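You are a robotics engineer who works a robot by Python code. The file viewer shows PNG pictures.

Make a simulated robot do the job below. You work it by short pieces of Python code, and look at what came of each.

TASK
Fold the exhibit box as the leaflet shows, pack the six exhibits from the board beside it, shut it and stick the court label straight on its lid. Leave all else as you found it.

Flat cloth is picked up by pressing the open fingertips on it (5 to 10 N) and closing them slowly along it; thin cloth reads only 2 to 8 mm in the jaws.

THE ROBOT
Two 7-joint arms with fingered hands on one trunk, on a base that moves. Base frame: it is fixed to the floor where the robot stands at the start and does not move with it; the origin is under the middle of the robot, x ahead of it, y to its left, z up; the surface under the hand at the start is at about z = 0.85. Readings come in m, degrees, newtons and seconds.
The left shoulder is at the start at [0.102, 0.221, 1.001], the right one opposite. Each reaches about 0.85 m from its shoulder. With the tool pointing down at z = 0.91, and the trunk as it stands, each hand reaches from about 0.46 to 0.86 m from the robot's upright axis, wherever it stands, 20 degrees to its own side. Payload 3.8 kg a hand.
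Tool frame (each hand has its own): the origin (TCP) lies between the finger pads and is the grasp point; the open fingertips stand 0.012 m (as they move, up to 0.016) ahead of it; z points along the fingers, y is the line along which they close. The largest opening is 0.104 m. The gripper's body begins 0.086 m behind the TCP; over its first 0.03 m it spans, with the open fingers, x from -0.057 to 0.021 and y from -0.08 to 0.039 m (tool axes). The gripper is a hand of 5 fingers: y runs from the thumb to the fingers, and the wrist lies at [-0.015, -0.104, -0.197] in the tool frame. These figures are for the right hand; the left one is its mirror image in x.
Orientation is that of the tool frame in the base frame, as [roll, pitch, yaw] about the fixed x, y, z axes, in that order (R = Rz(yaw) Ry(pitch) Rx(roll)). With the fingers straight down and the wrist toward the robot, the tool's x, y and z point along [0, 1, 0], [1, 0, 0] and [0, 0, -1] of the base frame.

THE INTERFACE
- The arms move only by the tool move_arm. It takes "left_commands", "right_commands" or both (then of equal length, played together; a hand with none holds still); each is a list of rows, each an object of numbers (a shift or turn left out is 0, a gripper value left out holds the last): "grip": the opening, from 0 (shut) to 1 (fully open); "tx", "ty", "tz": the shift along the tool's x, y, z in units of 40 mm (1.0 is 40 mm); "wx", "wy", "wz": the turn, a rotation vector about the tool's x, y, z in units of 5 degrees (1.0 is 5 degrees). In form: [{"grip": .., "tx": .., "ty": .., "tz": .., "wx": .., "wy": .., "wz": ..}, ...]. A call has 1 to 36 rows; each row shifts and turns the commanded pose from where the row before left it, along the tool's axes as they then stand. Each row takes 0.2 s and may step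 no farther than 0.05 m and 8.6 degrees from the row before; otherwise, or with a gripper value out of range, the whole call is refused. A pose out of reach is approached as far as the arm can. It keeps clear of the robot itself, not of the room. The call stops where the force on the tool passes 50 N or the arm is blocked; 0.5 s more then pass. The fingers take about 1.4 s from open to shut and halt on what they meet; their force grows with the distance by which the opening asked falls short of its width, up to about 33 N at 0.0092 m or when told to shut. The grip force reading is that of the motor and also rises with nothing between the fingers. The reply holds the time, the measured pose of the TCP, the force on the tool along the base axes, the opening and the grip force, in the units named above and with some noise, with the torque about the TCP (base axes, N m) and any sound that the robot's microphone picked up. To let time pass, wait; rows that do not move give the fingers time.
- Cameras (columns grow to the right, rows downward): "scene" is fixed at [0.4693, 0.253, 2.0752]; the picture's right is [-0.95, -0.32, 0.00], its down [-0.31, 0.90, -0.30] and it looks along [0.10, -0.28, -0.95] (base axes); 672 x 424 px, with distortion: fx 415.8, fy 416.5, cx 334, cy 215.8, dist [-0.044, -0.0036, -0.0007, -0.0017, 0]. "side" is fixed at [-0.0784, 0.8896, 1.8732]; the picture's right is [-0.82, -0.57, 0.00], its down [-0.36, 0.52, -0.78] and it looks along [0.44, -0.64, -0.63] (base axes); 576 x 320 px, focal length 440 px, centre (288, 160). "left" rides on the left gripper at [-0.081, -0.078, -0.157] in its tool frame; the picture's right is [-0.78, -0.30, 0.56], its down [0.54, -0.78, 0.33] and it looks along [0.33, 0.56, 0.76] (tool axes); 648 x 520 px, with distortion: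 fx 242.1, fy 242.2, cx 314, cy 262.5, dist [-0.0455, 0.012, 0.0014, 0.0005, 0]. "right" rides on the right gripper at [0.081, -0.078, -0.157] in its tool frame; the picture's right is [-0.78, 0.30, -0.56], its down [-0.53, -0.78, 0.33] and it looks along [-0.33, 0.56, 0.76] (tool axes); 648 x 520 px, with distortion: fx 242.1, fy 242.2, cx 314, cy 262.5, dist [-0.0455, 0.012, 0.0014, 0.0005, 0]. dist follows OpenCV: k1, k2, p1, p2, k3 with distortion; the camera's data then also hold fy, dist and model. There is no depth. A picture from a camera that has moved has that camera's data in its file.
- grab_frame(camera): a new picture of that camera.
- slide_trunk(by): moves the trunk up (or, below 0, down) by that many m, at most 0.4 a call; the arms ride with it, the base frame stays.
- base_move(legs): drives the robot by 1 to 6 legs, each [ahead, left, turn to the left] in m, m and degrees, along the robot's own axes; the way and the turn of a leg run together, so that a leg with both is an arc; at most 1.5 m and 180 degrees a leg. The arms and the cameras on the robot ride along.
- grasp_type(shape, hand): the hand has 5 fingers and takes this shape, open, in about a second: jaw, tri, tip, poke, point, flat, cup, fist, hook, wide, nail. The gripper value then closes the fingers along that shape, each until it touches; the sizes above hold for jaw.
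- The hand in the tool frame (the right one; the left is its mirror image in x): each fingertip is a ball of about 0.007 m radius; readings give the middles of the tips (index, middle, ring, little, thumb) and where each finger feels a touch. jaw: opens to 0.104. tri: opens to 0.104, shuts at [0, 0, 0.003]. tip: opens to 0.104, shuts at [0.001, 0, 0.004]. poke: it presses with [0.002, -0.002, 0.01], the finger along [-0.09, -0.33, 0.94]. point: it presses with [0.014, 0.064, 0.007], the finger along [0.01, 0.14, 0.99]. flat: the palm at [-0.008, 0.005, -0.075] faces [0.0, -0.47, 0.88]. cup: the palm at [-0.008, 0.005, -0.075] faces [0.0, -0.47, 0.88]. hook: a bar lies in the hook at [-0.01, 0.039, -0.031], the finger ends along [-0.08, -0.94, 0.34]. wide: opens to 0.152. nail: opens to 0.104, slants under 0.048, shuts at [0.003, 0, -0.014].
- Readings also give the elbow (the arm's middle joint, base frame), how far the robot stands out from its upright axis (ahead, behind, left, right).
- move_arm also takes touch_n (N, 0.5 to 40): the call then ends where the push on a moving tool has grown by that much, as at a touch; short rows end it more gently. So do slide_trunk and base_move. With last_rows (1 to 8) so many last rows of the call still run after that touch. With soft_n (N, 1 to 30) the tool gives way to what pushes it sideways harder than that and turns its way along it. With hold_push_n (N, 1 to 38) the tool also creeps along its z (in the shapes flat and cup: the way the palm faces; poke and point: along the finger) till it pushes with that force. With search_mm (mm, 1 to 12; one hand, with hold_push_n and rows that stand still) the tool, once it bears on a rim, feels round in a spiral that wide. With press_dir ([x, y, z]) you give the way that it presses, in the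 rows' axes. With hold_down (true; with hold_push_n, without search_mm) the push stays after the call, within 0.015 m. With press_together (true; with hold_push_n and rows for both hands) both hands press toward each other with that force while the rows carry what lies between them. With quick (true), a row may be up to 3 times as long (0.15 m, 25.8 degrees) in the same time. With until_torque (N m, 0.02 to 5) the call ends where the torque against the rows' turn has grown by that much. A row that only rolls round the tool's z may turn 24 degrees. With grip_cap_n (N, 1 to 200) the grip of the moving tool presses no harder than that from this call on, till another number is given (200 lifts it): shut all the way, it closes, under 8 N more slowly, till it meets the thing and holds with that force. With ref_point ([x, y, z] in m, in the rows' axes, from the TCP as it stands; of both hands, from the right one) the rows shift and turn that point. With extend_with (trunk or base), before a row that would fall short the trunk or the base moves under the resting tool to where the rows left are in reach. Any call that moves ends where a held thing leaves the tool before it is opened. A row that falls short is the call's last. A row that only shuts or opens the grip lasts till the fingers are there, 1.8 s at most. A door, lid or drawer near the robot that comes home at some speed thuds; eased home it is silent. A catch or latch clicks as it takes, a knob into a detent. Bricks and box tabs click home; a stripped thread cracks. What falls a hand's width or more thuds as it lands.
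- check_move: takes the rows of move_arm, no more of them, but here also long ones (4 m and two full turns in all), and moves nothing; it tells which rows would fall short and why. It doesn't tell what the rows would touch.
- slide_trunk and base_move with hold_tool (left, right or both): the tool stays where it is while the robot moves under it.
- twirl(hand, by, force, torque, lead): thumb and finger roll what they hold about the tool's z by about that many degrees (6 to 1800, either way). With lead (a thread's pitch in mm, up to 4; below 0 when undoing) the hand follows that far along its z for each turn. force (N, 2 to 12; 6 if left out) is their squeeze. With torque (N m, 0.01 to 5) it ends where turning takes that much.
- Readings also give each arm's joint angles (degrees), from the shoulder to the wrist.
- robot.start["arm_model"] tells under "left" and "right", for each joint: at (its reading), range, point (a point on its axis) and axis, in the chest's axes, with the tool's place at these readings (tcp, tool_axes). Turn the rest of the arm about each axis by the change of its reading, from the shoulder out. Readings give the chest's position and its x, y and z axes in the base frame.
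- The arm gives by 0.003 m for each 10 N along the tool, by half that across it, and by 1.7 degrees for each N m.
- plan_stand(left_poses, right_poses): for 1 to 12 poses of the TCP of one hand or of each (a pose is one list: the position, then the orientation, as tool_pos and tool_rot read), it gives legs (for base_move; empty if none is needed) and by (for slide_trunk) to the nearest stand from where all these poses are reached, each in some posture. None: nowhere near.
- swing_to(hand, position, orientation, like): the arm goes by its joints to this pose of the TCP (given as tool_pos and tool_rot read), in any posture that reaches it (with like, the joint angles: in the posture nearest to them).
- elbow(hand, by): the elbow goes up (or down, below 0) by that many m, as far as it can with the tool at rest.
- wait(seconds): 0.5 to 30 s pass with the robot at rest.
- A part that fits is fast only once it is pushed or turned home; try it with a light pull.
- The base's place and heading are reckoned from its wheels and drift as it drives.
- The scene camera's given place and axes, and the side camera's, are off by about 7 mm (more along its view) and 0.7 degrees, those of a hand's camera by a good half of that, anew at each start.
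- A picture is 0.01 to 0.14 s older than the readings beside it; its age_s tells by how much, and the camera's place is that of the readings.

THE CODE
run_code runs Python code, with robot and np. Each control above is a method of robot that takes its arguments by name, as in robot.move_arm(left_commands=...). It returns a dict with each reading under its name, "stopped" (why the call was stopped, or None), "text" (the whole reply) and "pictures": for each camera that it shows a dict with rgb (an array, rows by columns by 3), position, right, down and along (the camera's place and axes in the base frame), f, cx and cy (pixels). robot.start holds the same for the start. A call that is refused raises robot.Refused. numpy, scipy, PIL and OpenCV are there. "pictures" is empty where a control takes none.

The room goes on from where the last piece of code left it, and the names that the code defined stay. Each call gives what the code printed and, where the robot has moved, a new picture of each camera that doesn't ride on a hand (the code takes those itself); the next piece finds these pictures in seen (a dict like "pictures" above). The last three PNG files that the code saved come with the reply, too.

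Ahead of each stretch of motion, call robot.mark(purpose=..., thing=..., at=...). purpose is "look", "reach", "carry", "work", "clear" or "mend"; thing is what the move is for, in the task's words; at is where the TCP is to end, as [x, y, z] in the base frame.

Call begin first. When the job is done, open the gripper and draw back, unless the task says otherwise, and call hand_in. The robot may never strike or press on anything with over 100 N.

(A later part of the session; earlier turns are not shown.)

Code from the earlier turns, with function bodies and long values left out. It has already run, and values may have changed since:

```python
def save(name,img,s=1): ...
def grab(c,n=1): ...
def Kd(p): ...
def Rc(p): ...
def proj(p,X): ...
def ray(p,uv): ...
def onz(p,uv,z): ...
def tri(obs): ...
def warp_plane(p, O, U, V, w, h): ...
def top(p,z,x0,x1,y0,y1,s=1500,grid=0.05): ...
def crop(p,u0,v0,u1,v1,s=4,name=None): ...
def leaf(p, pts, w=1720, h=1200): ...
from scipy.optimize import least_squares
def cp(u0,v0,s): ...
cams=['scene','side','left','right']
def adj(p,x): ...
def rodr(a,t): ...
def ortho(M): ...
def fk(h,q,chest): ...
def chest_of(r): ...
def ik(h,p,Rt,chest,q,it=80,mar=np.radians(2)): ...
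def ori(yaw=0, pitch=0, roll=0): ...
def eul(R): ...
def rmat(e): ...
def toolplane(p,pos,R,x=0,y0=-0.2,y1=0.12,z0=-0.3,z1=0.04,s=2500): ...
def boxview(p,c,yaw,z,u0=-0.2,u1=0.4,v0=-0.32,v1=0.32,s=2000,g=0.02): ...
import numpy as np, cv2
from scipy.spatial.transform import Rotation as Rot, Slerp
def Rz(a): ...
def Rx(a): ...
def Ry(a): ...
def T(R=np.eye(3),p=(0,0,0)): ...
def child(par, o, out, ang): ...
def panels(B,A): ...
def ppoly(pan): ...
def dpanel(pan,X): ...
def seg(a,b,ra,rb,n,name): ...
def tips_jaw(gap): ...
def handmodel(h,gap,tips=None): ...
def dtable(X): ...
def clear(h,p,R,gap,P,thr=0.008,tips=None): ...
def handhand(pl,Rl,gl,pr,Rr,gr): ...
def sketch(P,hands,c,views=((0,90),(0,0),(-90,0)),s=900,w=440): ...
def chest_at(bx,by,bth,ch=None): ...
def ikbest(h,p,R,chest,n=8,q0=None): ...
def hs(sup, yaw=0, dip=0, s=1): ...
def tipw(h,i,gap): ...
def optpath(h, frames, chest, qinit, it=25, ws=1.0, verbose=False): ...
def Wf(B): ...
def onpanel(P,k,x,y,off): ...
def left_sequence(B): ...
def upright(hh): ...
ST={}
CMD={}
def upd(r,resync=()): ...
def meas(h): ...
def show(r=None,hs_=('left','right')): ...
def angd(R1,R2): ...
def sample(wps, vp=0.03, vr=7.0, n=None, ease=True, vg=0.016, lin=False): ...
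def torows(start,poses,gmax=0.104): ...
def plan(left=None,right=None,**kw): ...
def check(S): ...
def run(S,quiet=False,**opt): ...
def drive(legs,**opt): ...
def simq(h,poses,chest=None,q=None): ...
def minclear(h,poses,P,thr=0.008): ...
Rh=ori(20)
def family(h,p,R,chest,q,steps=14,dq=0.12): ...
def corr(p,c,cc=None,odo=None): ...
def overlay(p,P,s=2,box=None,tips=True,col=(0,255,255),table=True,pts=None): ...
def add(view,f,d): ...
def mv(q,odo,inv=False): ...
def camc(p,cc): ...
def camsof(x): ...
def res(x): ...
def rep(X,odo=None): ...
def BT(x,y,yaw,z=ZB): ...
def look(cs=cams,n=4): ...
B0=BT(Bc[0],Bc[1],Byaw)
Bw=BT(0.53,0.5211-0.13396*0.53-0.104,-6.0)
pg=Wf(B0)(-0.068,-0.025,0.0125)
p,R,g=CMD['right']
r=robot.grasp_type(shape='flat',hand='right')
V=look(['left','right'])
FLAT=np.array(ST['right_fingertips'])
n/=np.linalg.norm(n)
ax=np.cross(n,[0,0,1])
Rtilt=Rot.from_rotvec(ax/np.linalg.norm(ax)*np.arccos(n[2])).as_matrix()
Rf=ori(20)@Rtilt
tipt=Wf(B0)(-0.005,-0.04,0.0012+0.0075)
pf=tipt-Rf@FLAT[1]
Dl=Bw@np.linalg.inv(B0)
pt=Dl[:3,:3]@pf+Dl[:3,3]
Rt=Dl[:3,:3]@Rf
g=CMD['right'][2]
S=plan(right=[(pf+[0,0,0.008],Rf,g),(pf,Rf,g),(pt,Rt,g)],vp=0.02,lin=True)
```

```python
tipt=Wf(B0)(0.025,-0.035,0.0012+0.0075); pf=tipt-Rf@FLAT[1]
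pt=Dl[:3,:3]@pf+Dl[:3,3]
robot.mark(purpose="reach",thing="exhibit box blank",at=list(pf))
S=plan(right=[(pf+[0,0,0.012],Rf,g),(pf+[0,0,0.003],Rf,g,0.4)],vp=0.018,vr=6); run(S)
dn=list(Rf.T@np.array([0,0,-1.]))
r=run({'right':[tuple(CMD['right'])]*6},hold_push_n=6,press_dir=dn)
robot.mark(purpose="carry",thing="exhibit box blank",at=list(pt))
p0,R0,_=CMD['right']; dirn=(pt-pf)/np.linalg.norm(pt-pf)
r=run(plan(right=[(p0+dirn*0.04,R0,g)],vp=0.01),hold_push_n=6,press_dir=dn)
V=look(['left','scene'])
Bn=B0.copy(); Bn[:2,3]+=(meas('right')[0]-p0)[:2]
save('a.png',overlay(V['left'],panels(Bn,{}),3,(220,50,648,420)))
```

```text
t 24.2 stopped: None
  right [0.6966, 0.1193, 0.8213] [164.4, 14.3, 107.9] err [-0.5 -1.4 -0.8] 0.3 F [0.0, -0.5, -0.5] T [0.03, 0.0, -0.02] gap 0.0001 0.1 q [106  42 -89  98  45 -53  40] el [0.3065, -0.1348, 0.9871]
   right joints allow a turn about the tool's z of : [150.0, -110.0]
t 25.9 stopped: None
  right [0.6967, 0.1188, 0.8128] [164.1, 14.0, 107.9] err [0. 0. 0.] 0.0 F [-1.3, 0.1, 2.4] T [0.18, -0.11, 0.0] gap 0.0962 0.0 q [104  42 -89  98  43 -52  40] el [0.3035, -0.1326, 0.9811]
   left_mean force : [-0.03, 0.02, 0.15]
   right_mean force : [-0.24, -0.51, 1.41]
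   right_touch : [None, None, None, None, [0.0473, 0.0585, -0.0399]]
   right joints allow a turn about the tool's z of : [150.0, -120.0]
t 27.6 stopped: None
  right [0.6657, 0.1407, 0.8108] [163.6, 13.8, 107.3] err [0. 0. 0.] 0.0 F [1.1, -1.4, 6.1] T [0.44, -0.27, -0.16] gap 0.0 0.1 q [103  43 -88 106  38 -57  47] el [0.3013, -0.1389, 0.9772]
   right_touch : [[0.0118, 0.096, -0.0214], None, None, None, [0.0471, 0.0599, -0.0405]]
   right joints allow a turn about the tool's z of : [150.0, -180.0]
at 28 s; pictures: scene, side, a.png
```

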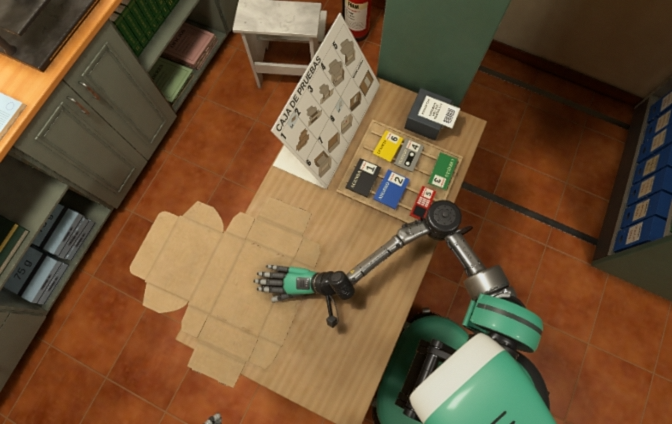

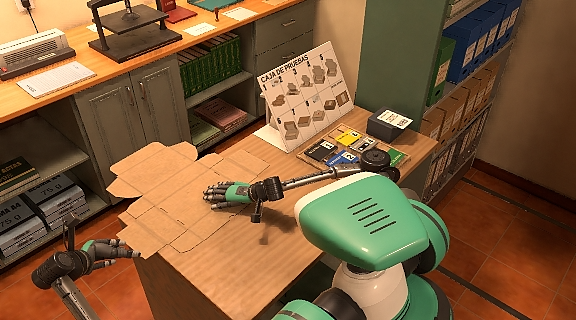

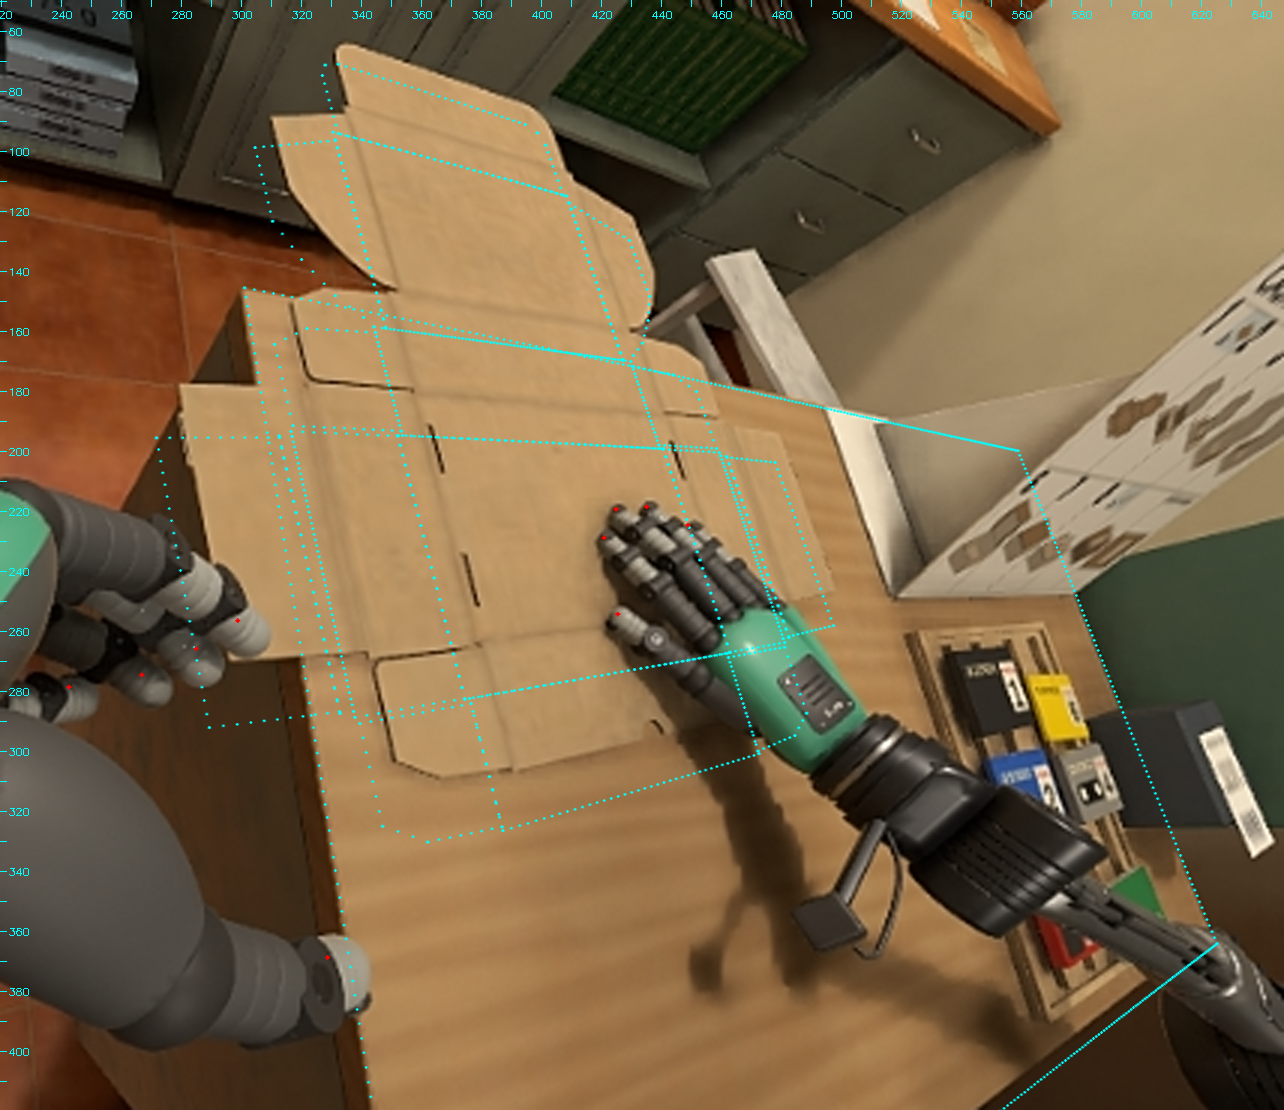

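```python
print(ST['right_fingertips'],ST['left_fingertips'])
from scipy import ndimage
def edgefit(views,A,B,free=(),iters=3,keys=None,rad=4,verbose=True,fitB=True,dz=0.0012):
    # refine the box pose and the named crease angles on dark or strong edges near the model's outline
    A=dict(A); x=np.r_[B[0,3],B[1,3],np.degrees(np.arctan2(B[1,0],B[0,0])),[A.get(k,0.) for k in free]]; z=B[2,3]
    def model(x):
        AA=dict(A); AA.update(zip(free,x[3:])); P=panels(BT(x[0],x[1],x[2],z),AA); pts=[];tg=[]
        for k,v in P.items():
            if keys and k not in keys: continue
            q=ppoly(v); q2=np.array(v[1]); n=len(q)
            for i in range(n):
                j=(i+1)%n
                if k=='base' or (abs(q2[i,0])<1e-9 and abs(q2[j,0])<1e-9): continue
                if k in('B','lid','sL','sR','pL','pR') : continue
                if k=='F' and abs(q2[i,1]-q2[j,1])<1e-9: continue
                m=max(1,int(np.linalg.norm(q2[j]-q2[i])/0.008))
                for t in (np.arange(m)+.5)/m: pts.append(q[i]+(q[j]-q[i])*t); tg.append((q[j]-q[i])/np.linalg.norm(q[j]-q[i]))
        return np.array(pts),np.array(tg),AA
    for it in range(iters):
        X,Tg,_=model(x); obs=[]
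        for p in views:
            g=cv2.GaussianBlur(p['rgb'].astype(np.float32),(0,0),0.6).mean(2); H,W=g.shape
            uv=proj(p,X); t2=proj(p,X+Tg*0.002)-uv; t2/=np.linalg.norm(t2,axis=1,keepdims=True)+1e-9; nn=np.c_[-t2[:,1],t2[:,0]]
            ok=(uv[:,0]>8)&(uv[:,0]<W-8)&(uv[:,1]>8)&(uv[:,1]<H-8)
            rr=max(2,rad-it*(rad-2)/max(1,iters-1)); o=np.arange(-rr,rr+.01,0.25); q=uv[:,None]+o[None,:,None]*nn[:,None]
            sm=lambda d:ndimage.map_coordinates(g,[(q+d*nn[:,None])[...,1],(q+d*nn[:,None])[...,0]],order=1,mode='nearest')
            c,a,b=sm(0),sm(-1.5),sm(1.5); sc_=np.maximum(np.abs(sm(.7)-sm(-.7)),1.6*(np.minimum(a,b)-c))
            k=sc_.argmax(1); ok&=sc_.max(1)>9
            obs.append((p,ok,q[np.arange(len(q)),k],nn))
        xp=x.copy()
        def f(y):
            X=model(y)[0]
            return np.concatenate([(((proj(p,X)-q)*nn).sum(1))[ok] for p,ok,q,nn in obs]+[(y[:3]-xp[:3])*(np.array([20,20,0.1]) if fitB else np.array([1e5,1e5,1e3])),(y[3:]-xp[3:])*0.02])
        s=least_squares(f,x,loss='cauchy',f_scale=0.7,x_scale=[0.001,0.001,0.5]+[1]*len(free)); x=s.x
    if verbose: print('fit',np.round(x,4),'n',len(s.fun),'med',np.median(np.abs(s.fun)).round(2))
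    return BT(x[0],x[1],x[2],z),model(x)[2]
B0,_=edgefit([V['left']],{},B0)
chest=chest_of(ST); W0=Wf(B0); Pn=panels(B0,{})
for yw in (10,20,30):
    Rp=B0[:3,:3]@hs(90,yw,0); pp=W0(-0.04,0.256,0.002)
    q,ep,er,pts=ik('left',pp,Rp,chest,np.radians(ST['left_joint angles'])); print(yw,np.round(np.degrees(q)),ep,er,np.round(pts[3],2),clear('left',pp,Rp,0.04,Pn,0.015),clear('left',pp,Rp,0.003,{},0.015))
```

```text
[[0.0113, 0.0965, -0.0258], [-0.0108, 0.1068, -0.0205], [-0.0332, 0.0978, -0.0237], [-0.0534, 0.074, -0.033], [0.041, 0.0574, -0.0484]] [[-0.0059, 0.0442, 0.0037], [0.0101, 0.0454, 0.0045], [0.0274, 0.0453, -0.0002], [0.0431, 0.046, -0.0137], [-0.0003, -0.0459, 0.0037]]
fit [ 0.761   0.1889 -4.3422] n 253 med 0.51
10 [ 83.  42. -43.  54. 108. -86. 106.] 6.163012422405413e-06 0.0005831186832291795 [0.38 0.66 0.92] [(8.9, 'table', 'middle_tip'), (9.1, 'table', 'ring_tip'), (13.2, 'table', 'index_tip')] [(11.4, 'table', 'middle_tip'), (11.6, 'table', 'ring_tip')]
20 [ 76.  49. -42.  69. 108. -74. 118.] 7.585461390991791e-07 0.00018427086926908425 [0.35 0.69 0.91] [(4.7, 'table', 'ring_tip'), (7.5, 'table', 'middle_tip'), (11.1, 'table', 'ring'), (12.2, 'table', 'little_tip'), (14.0, 'table', 'middle'), (14.6, 'table', 'index_tip')] [(7.1, 'table', 'ring_tip'), (9.8, 'table', 'middle_tip'), (12.4, 'table', 'little_tip'), (12.8, 'table', 'ring')]
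30 [ 72.  55. -42.  80. 104. -63. 132.] 4.4215945813941675e-05 0.01709919109758972 [0.33 0.71 0.91] [(0.7, 'table', 'ring_tip'), (4.8, 'table', 'little_tip'), (6.4, 'table', 'middle_tip'), (6.5, 'table', 'ring'), (9.9, 'table', 'little'), (12.3, 'table', 'middle')] [(3.0, 'table', 'ring_tip'), (5.0, 'table', 'little_tip'), (8.1, 'table', 'ring'), (8.5, 'table', 'middle_tip'), (9.8, 'table', 'little'), (13.8, 'table', 'middle')]
at 28 s; pictures: none, as the robot has not moved
```

```python
Rp=B0[:3,:3]@hs(90,12,0); pp=W0(-0.04,0.256,0.002); pre=pp-Rp[:,2]*0.04
pr,Rr_,gr=CMD['right']
S=plan(left=[(pre+[-0.02,0.03,0.04],Slerp([0,1],Rot.from_matrix([CMD['left'][1],Rp]))(0.75).as_matrix(),0.06),(pre,Rp,0.05,0.6)],right=[(pr+[0,0,0.028],Rr_,gr),(pr+[0,0,0.030],Rr_,gr)],vp=0.03)
print(minclear('left',S['left'],Pn,0.02)); r=check(S)
if 'short' not in r['text']:
    robot.mark(purpose="mend",thing="left flap of the exhibit box blank",at=list(pp))
    run(S); upd(ST,('right',))
    V=look(['left','side']); a=overlay(V['left'],Pn,2); save('a.png',a); save('b.png',overlay(V['side'],Pn,5,(40,160,260,300)))
```

```text
[]
check 14 rows: every row is in reach
left fingertips at the last pose, as now bent (base frame): [[0.74, 0.485, 0.81], [0.723, 0.482, 0.809], [0.706, 0.484, 0.809], [0.689, 0.496, 0.808], [0.734, 0.485, 0.899]]
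right fingertips at the last pose, as now bent (base frame): [[0.74, 0.191, 0.882], [0.757, 0.173, 0.885], [0.755, 0.15, 0.893], [0.737, 0.124, 0.9], [0.688, 0.207, 0.886]]
t 31.0 stopped: None
  left [0.7337, 0.488, 0.8532] [-89.9, -0.2, -172.4] err [-1.5  1.2 -0.8] 0.2 F [-0.1, 0.6, -0.3] T [-0.02, -0.03, -0.01] gap 0.0502 0.2 q [ 81  47 -42  55 110 -87 105] el [0.3637, 0.6836, 0.9182]
  right [0.6653, 0.1419, 0.8371] [164.4, 14.4, 108.0] err [-0.4  1.2 -3.7] 1.1 F [0.2, 0.3, -0.2] T [-0.04, -0.01, -0.04] gap 0.0 0.1 q [106  43 -86 106  43 -59  43] el [0.304, -0.1343, 0.991]
   left joints allow a turn about the tool's z of : [160.0, -20.0]
   right joints allow a turn about the tool's z of : [150.0, -180.0]
at 31 s; pictures: scene, side, a.png, b.png
```

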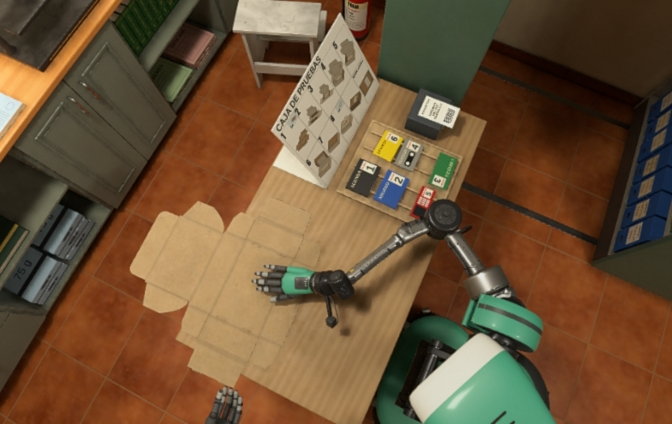

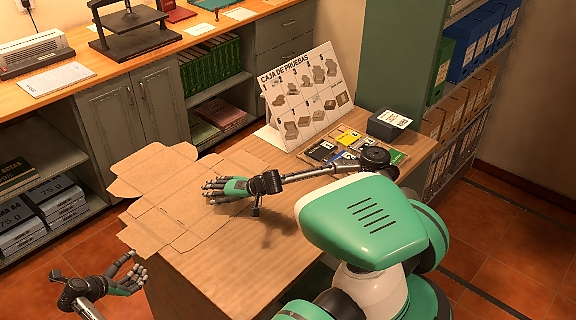

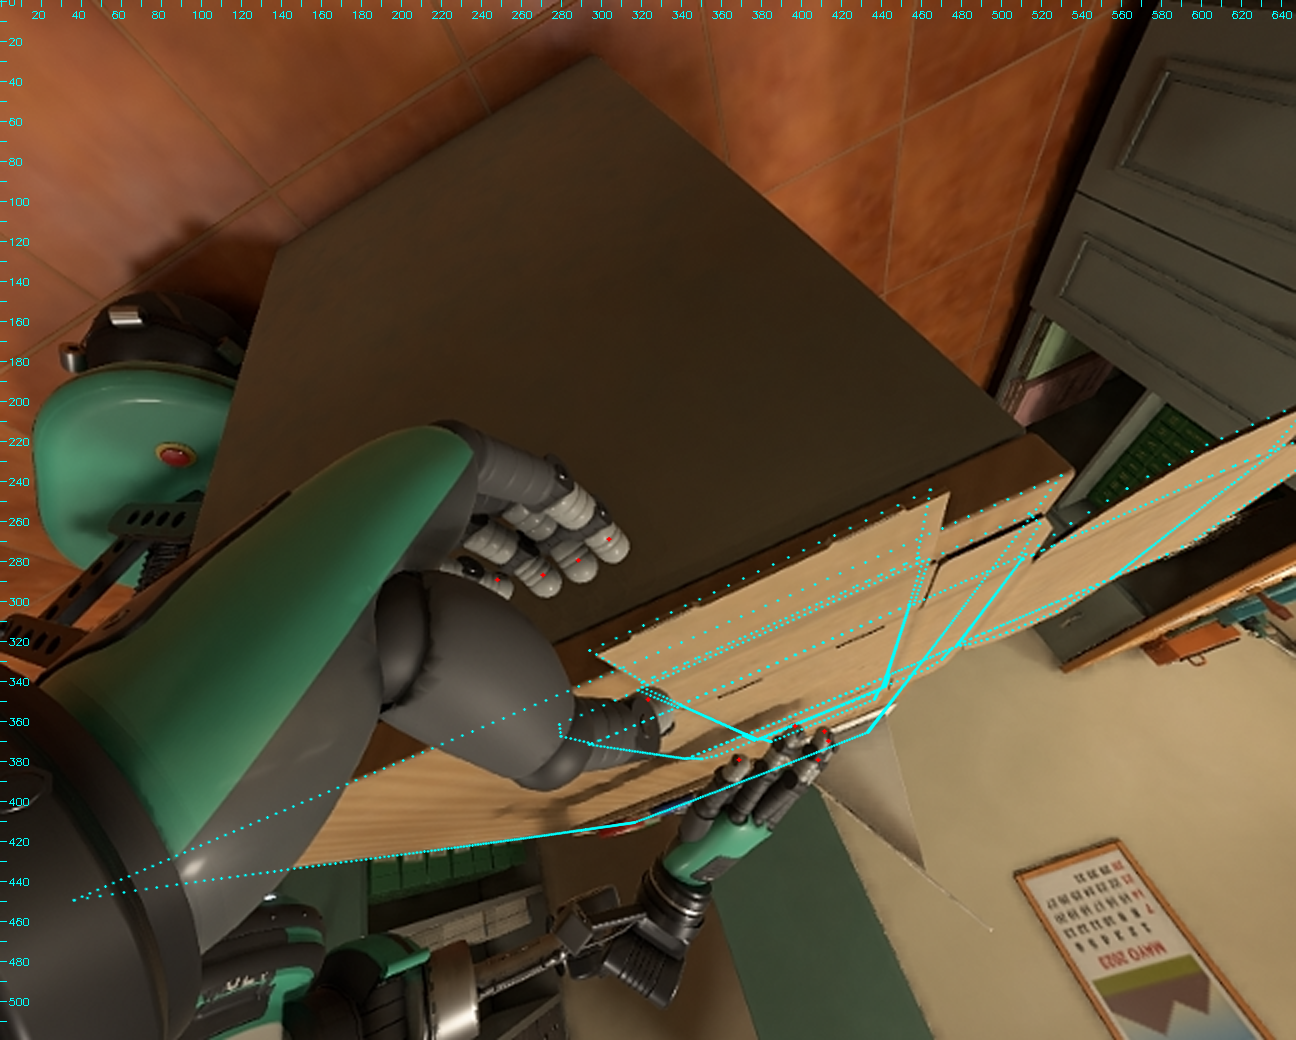

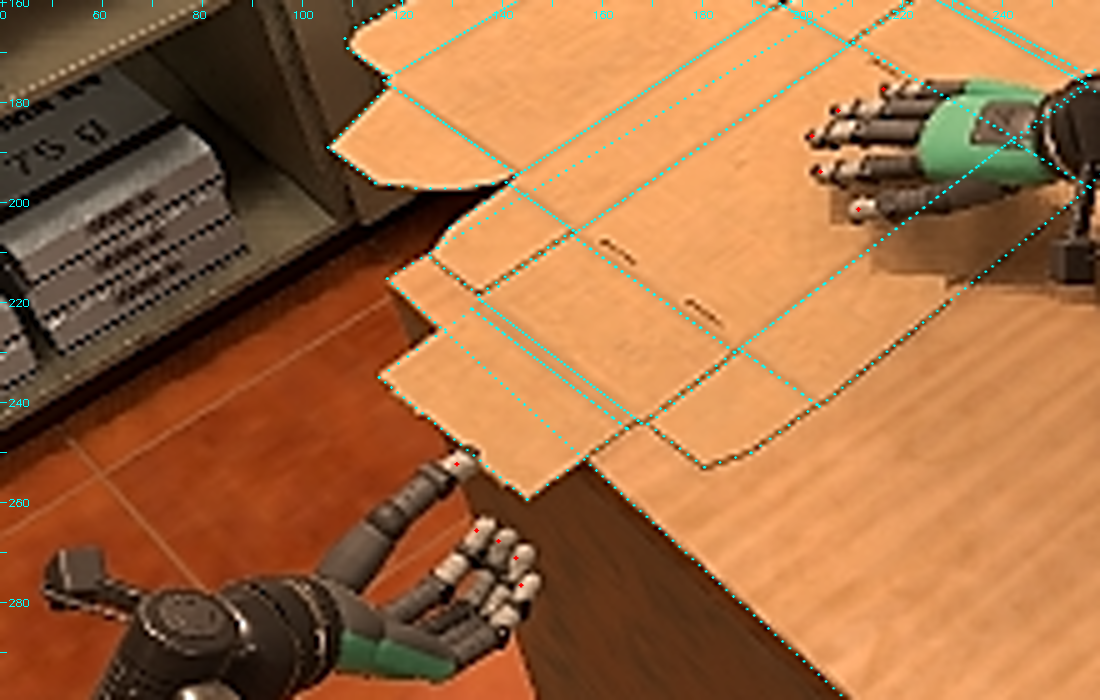

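```python
Vpre=V; STpre=dict(ST); Bpre=B0.copy(); RAWpre=grab('left',4)
robot.mark(purpose="reach",thing="left flap of the exhibit box blank",at=list(pp))
S=plan(left=[(pp+[0.001,-0.001,0.0005],Rp,0.024)],vp=0.01); S['left']+= [(S['left'][-1][0],Rp,0.0)]
r=run(S,grip_cap_n=28)
print(ST['left_fingertips'])
V=look(['left','side']); a=crop(V['left'],220,200,480,400,4); save('a.png',a)
```

```text
t 34.0 stopped: None
  left [0.7398, 0.4465, 0.8544] [-90.0, -0.1, -172.5] err [-1.7  0.3 -0.1] 0.2 F [-0.2, -0.8, 0.6] T [0.03, -0.07, -0.09] gap 0.0 28.0 q [ 81  44 -42  58 108 -84 108] el [0.3757, 0.6641, 0.9124]
   left_touch : [[-0.006, 0.0007, 0.0037], [0.0102, 0.0002, 0.0042], [0.028, -0.0009, 0.0018], None, [-0.0001, -0.0031, 0.0036]]
   left joints allow a turn about the tool's z of : [160.0, -20.0]
[[-0.0062, 0.0045, 0.0039], [0.0107, 0.005, 0.0044], [0.0281, 0.004, 0.0015], [0.0426, 0.0017, -0.0123], [0.0005, -0.007, 0.003]]
at 34 s; pictures: scene, side, a.png
```

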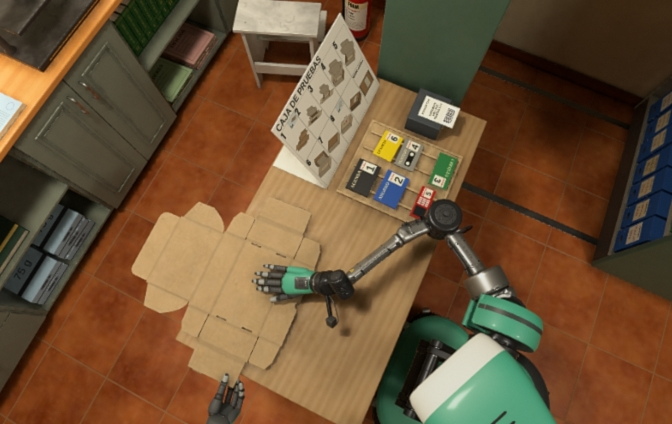

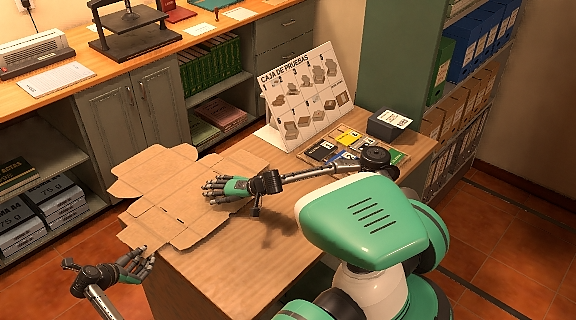

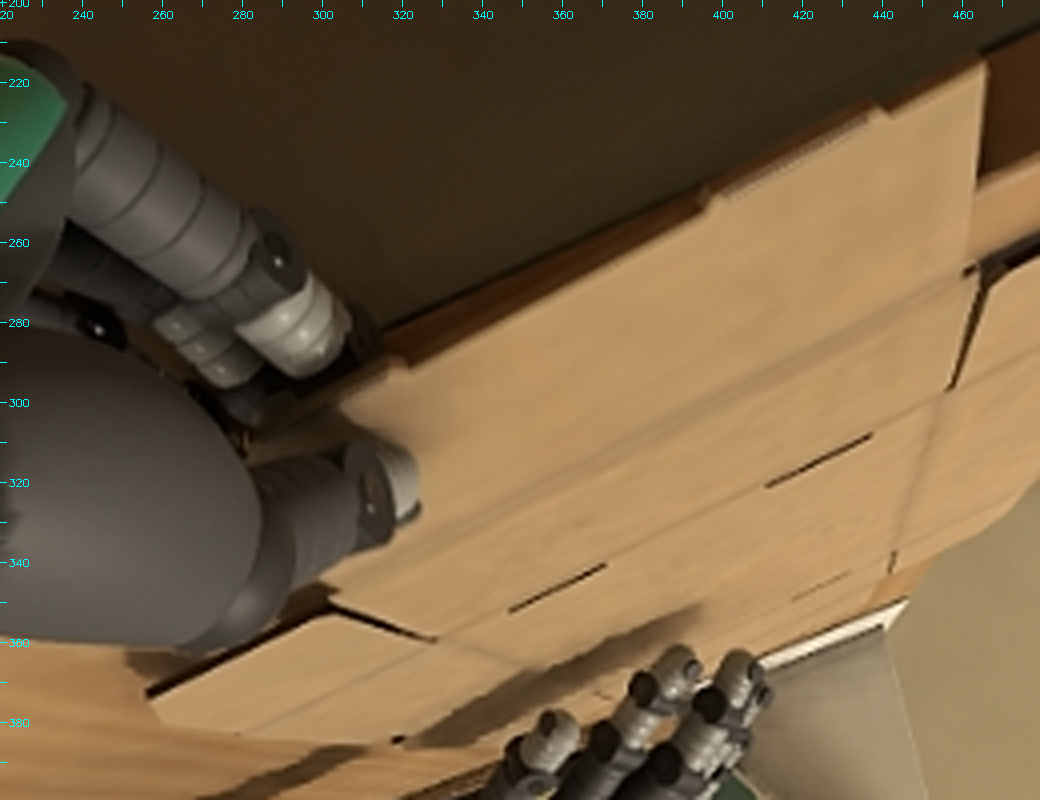

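```python
B1,_=edgefit([corr(grab('side',3),'side'),corr(grab('scene',3),'scene')],{},B0)
Dl=Bw@np.linalg.inv(B1); p,R,g=CMD['left']; pl=Dl[:3,:3]@p+Dl[:3,3]; Rl=Dl[:3,:3]@R
FLAT=np.array([[0.0116,0.0938,-0.0224],[-0.0108,0.1068,-0.0205],[-0.0332,0.0978,-0.0237],[-0.0534,0.074,-0.033],[0.0482,0.0516,-0.0452]])
print(ST['right_fingertips'])
Rf2=Rz(-2)@Rf; pf2=Wf(Bw)(0.03,-0.035,0.03)-Rf2@FLAT[1]
S=plan(left=[(pl,Rl,0.0)],right=[(pf2,Rf2,CMD['right'][2])],vp=0.018); r=check(S)
if 'short' not in r['text']:
    robot.mark(purpose="carry",thing="exhibit box blank",at=list(pl))
    run(S)
    V=look(); B2,_=edgefit([V['side'],V['scene']],{},Bw,rad=7,iters=5)
    save('a.png',overlay(V['scene'],panels(B2,{}),4,(150,220,400,424)));save('b.png',overlay(V['side'],panels(B2,{}),4,(60,130,330,320)))
```

```text
fit [ 0.7618  0.1884 -4.3624] n 527 med 0.79
[[0.0108, 0.0926, -0.0215], [-0.0108, 0.1068, -0.0205], [-0.0332, 0.0978, -0.0237], [-0.0552, 0.0758, -0.0361], [0.0402, 0.0552, -0.0467]]
check 17 rows: every row is in reach
left fingertips at the last pose, as now bent (base frame): [[0.522, 0.602, 0.85], [0.505, 0.6, 0.85], [0.488, 0.601, 0.851], [0.471, 0.613, 0.853], [0.516, 0.602, 0.862]]
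right fingertips at the last pose, as now bent (base frame): [[0.538, 0.324, 0.873], [0.556, 0.307, 0.881], [0.553, 0.285, 0.888], [0.535, 0.259, 0.899], [0.488, 0.342, 0.88]]
t 38.1 stopped: None
  left [0.5157, 0.6053, 0.855] [-90.0, 0.0, -173.8] err [-1.3  1.   0.5] 0.2 F [-0.7, 0.9, -0.6] T [-0.01, -0.14, 0.07] gap 0.0 27.8 q [ 48 107 -48  99 159 -71  79] el [0.1658, 0.7919, 1.0609]
  right [0.4631, 0.2786, 0.832] [164.3, 14.8, 105.9] err [ 0.1 -1.1 -0.5] 0.3 F [-0.4, -0.2, 1.0] T [0.0, 0.02, 0.01] gap 0.0 0.1 q [106  25 -89 136  34 -98  75] el [0.3569, -0.0633, 0.9819]
   left_touch : [[-0.0061, 0.0007, 0.0039], [0.012, -0.0012, 0.003], [0.028, -0.0017, -0.0003], None, [-0.0002, -0.0023, 0.0033]]
   left joints allow a turn about the tool's z of : [110.0, -60.0]
   right joints allow a turn about the tool's z of : [80.0, -250.0]
fit [ 0.5361  0.3461 -4.8383] n 359 med 0.35
at 38 s; pictures: scene, side, a.png, b.png
```

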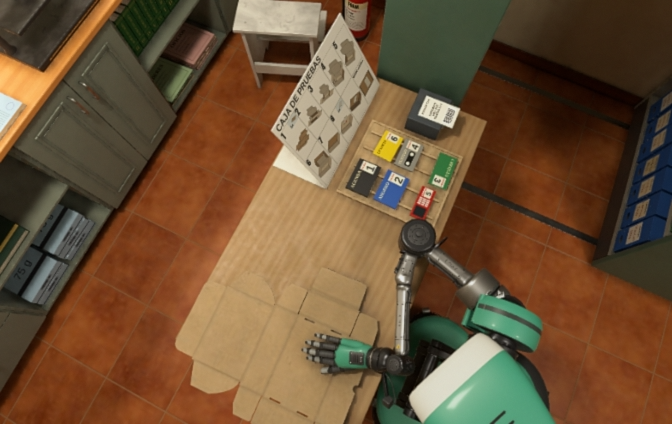

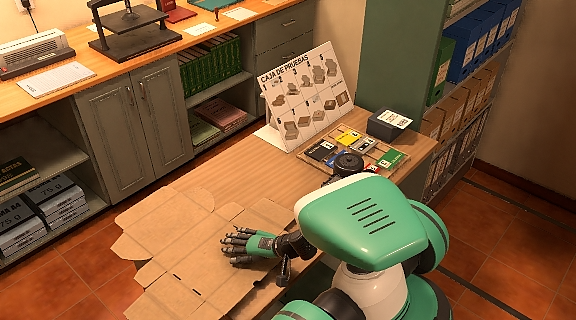

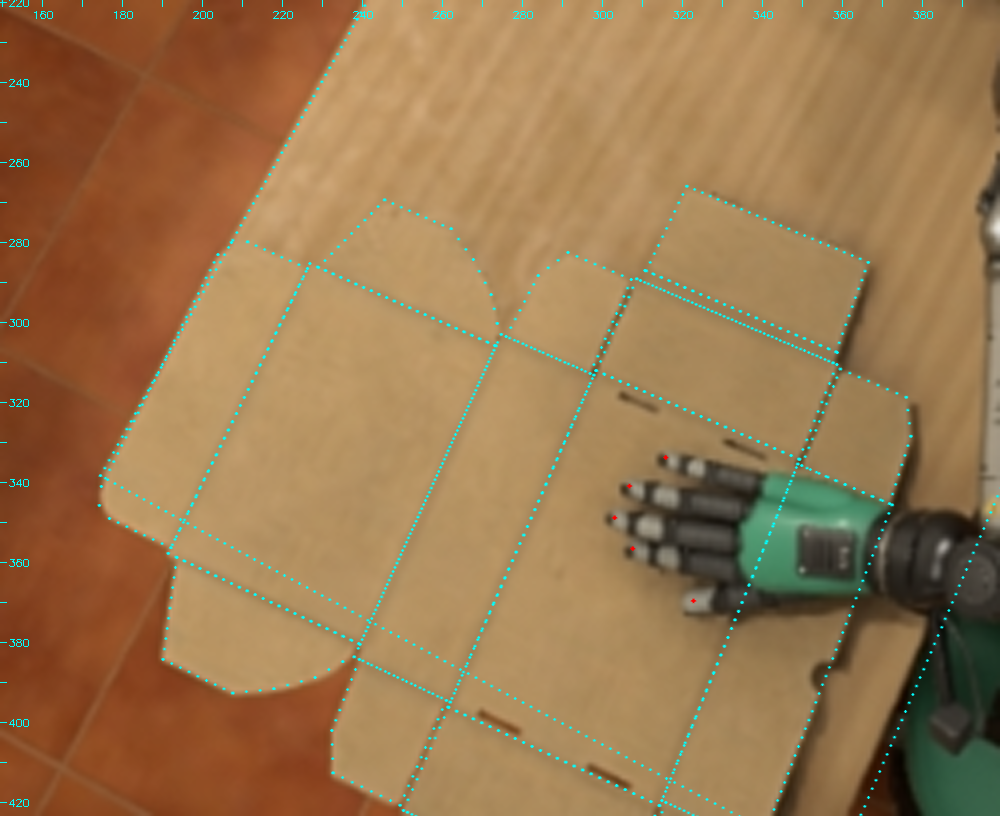

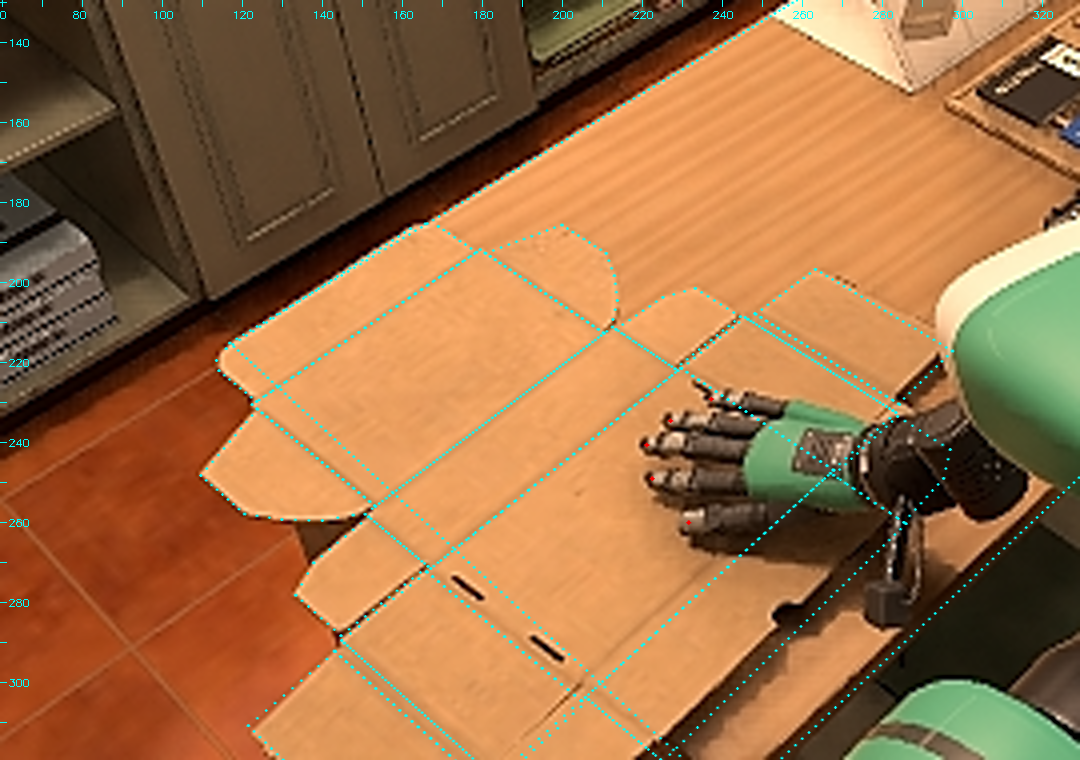

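```python
p,R,g=CMD['left']; pr,Rr_,gr=CMD['right']
robot.mark(purpose="work",thing="hold down the base of the exhibit box",at=list(pr-[0,0,0.024]))
S=plan(left=[(p,R,0.07)],right=[(pr-[0,0,0.019],Rr_,gr)],vp=0.005,vg=0.014); run(S)
dn=list(Rr_.T@np.array([0,0,-1.]))
r=run({'right':[tuple(CMD['right'])]*8},hold_push_n=12,press_dir=dn,hold_down=True)
print(ST['right_fingertips'])
V=look(); B2,_=edgefit([V['side'],V['scene']],{},B2,rad=4,iters=4)
save('a.png',overlay(V['right'],panels(B2,{}),2));save('b.png',overlay(V['left'],panels(B2,{}),2))
```

```text
t 40.0 stopped: None
  left [0.5155, 0.6048, 0.8552] [-89.9, -0.1, -173.9] err [-1.5  0.5  0.7] 0.2 F [0.2, -0.4, 0.1] T [0.0, 0.01, 0.01] gap 0.0488 0.1 q [ 48 106 -47  99 159 -71  80] el [0.1687, 0.7909, 1.0612]
  right [0.4638, 0.2788, 0.8157] [164.1, 14.6, 105.9] err [ 0.8 -0.9  2.2] 0.4 F [-0.9, 0.0, 2.4] T [0.1, -0.17, -0.05] gap 0.0 0.1 q [104  26 -92 136  30 -97  76] el [0.3531, -0.065, 0.9765]
   right_touch : [[0.0124, 0.0941, -0.0178], None, None, None, None]
   left joints allow a turn about the tool's z of : [110.0, -60.0]
   right joints allow a turn about the tool's z of : [80.0, -250.0]
t 42.1 stopped: None
  right [0.4625, 0.2822, 0.809] [162.7, 13.5, 105.8] err [0. 0. 0.] 0.0 F [-0.1, 1.1, 12.2] T [0.75, -0.54, 0.1] gap 0.0 0.0 q [103  26 -93 136  27 -96  77] el [0.3516, -0.0672, 0.9677]
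   left_mean force : [0.05, 0.19, -0.13]
   right_mean force : [-0.77, -0.35, 7.72]
   right_still pressing with : 12
   right_touch : [[0.0131, 0.0957, -0.0208], None, None, None, [0.0451, 0.0608, -0.0397]]
   right joints allow a turn about the tool's z of : [80.0, -250.0]
[[0.0109, 0.0967, -0.0255], [-0.0107, 0.1058, -0.0195], [-0.0332, 0.0978, -0.0237], [-0.0552, 0.0758, -0.0361], [0.0382, 0.0573, -0.0476]]
fit [ 0.5366  0.3457 -4.8249] n 312 med 0.26
at 42 s; pictures: scene, side, a.png, b.png
```

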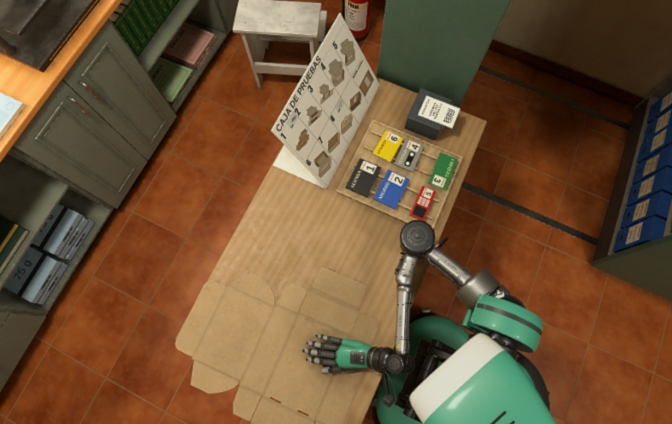

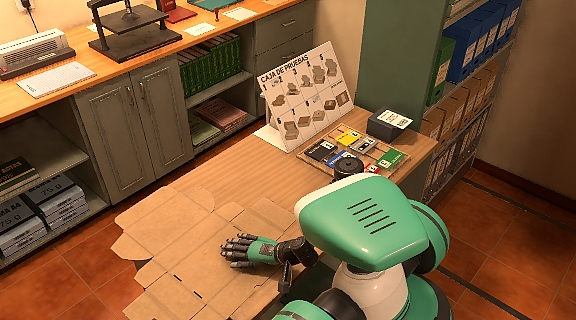

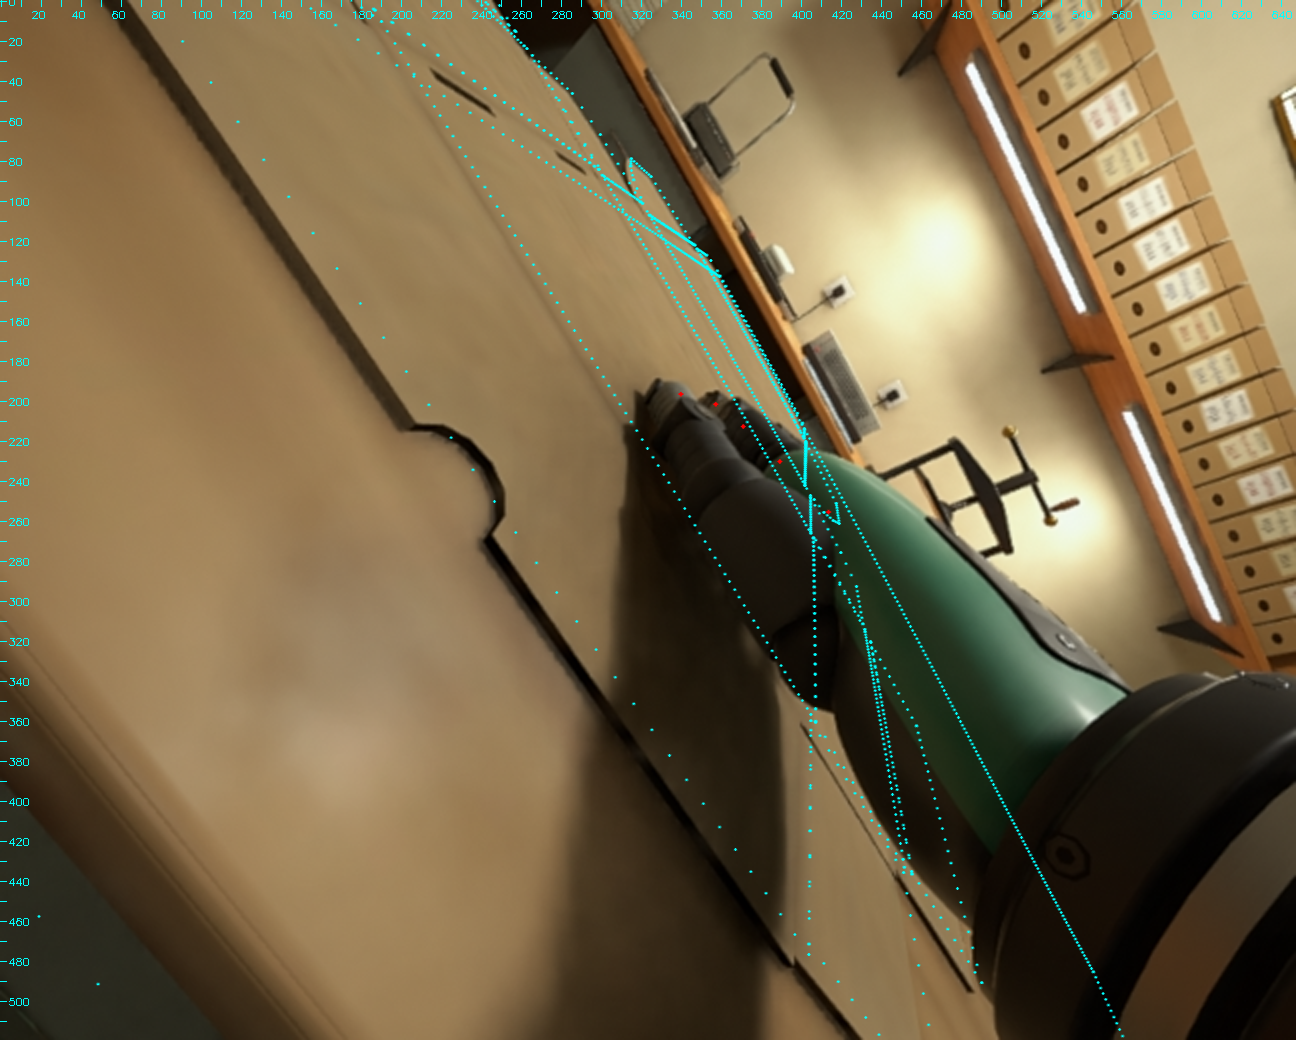

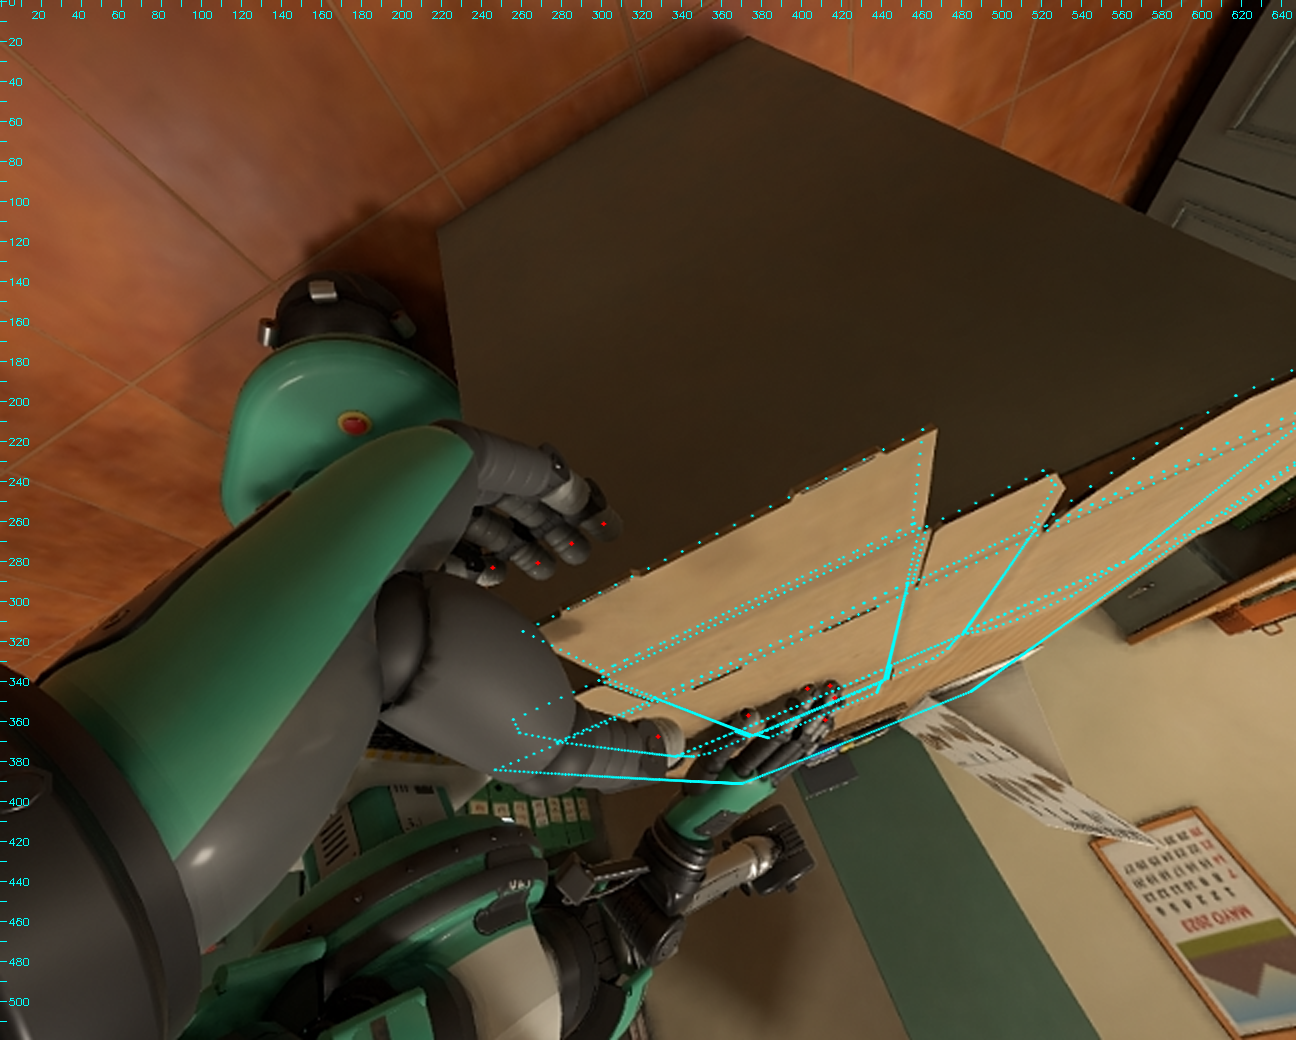

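```python
RAW3={c:grab(c,6) for c in cams}; ST3=dict(ST)
save('a.png',np.hstack([crop(RAW3['left'],230,200,400,400,4),crop(RAW3['left'],380,180,580,380,4)]))
save('b.png',crop(RAWpre,230,200,560,400,4))
save('c.png',np.hstack([crop(RAW3['right'],180,20,340,300,4),crop(RAW3['right'],360,240,520,520,4)]))
```

```text
at 42 s; pictures: a.png, b.png, c.png
```

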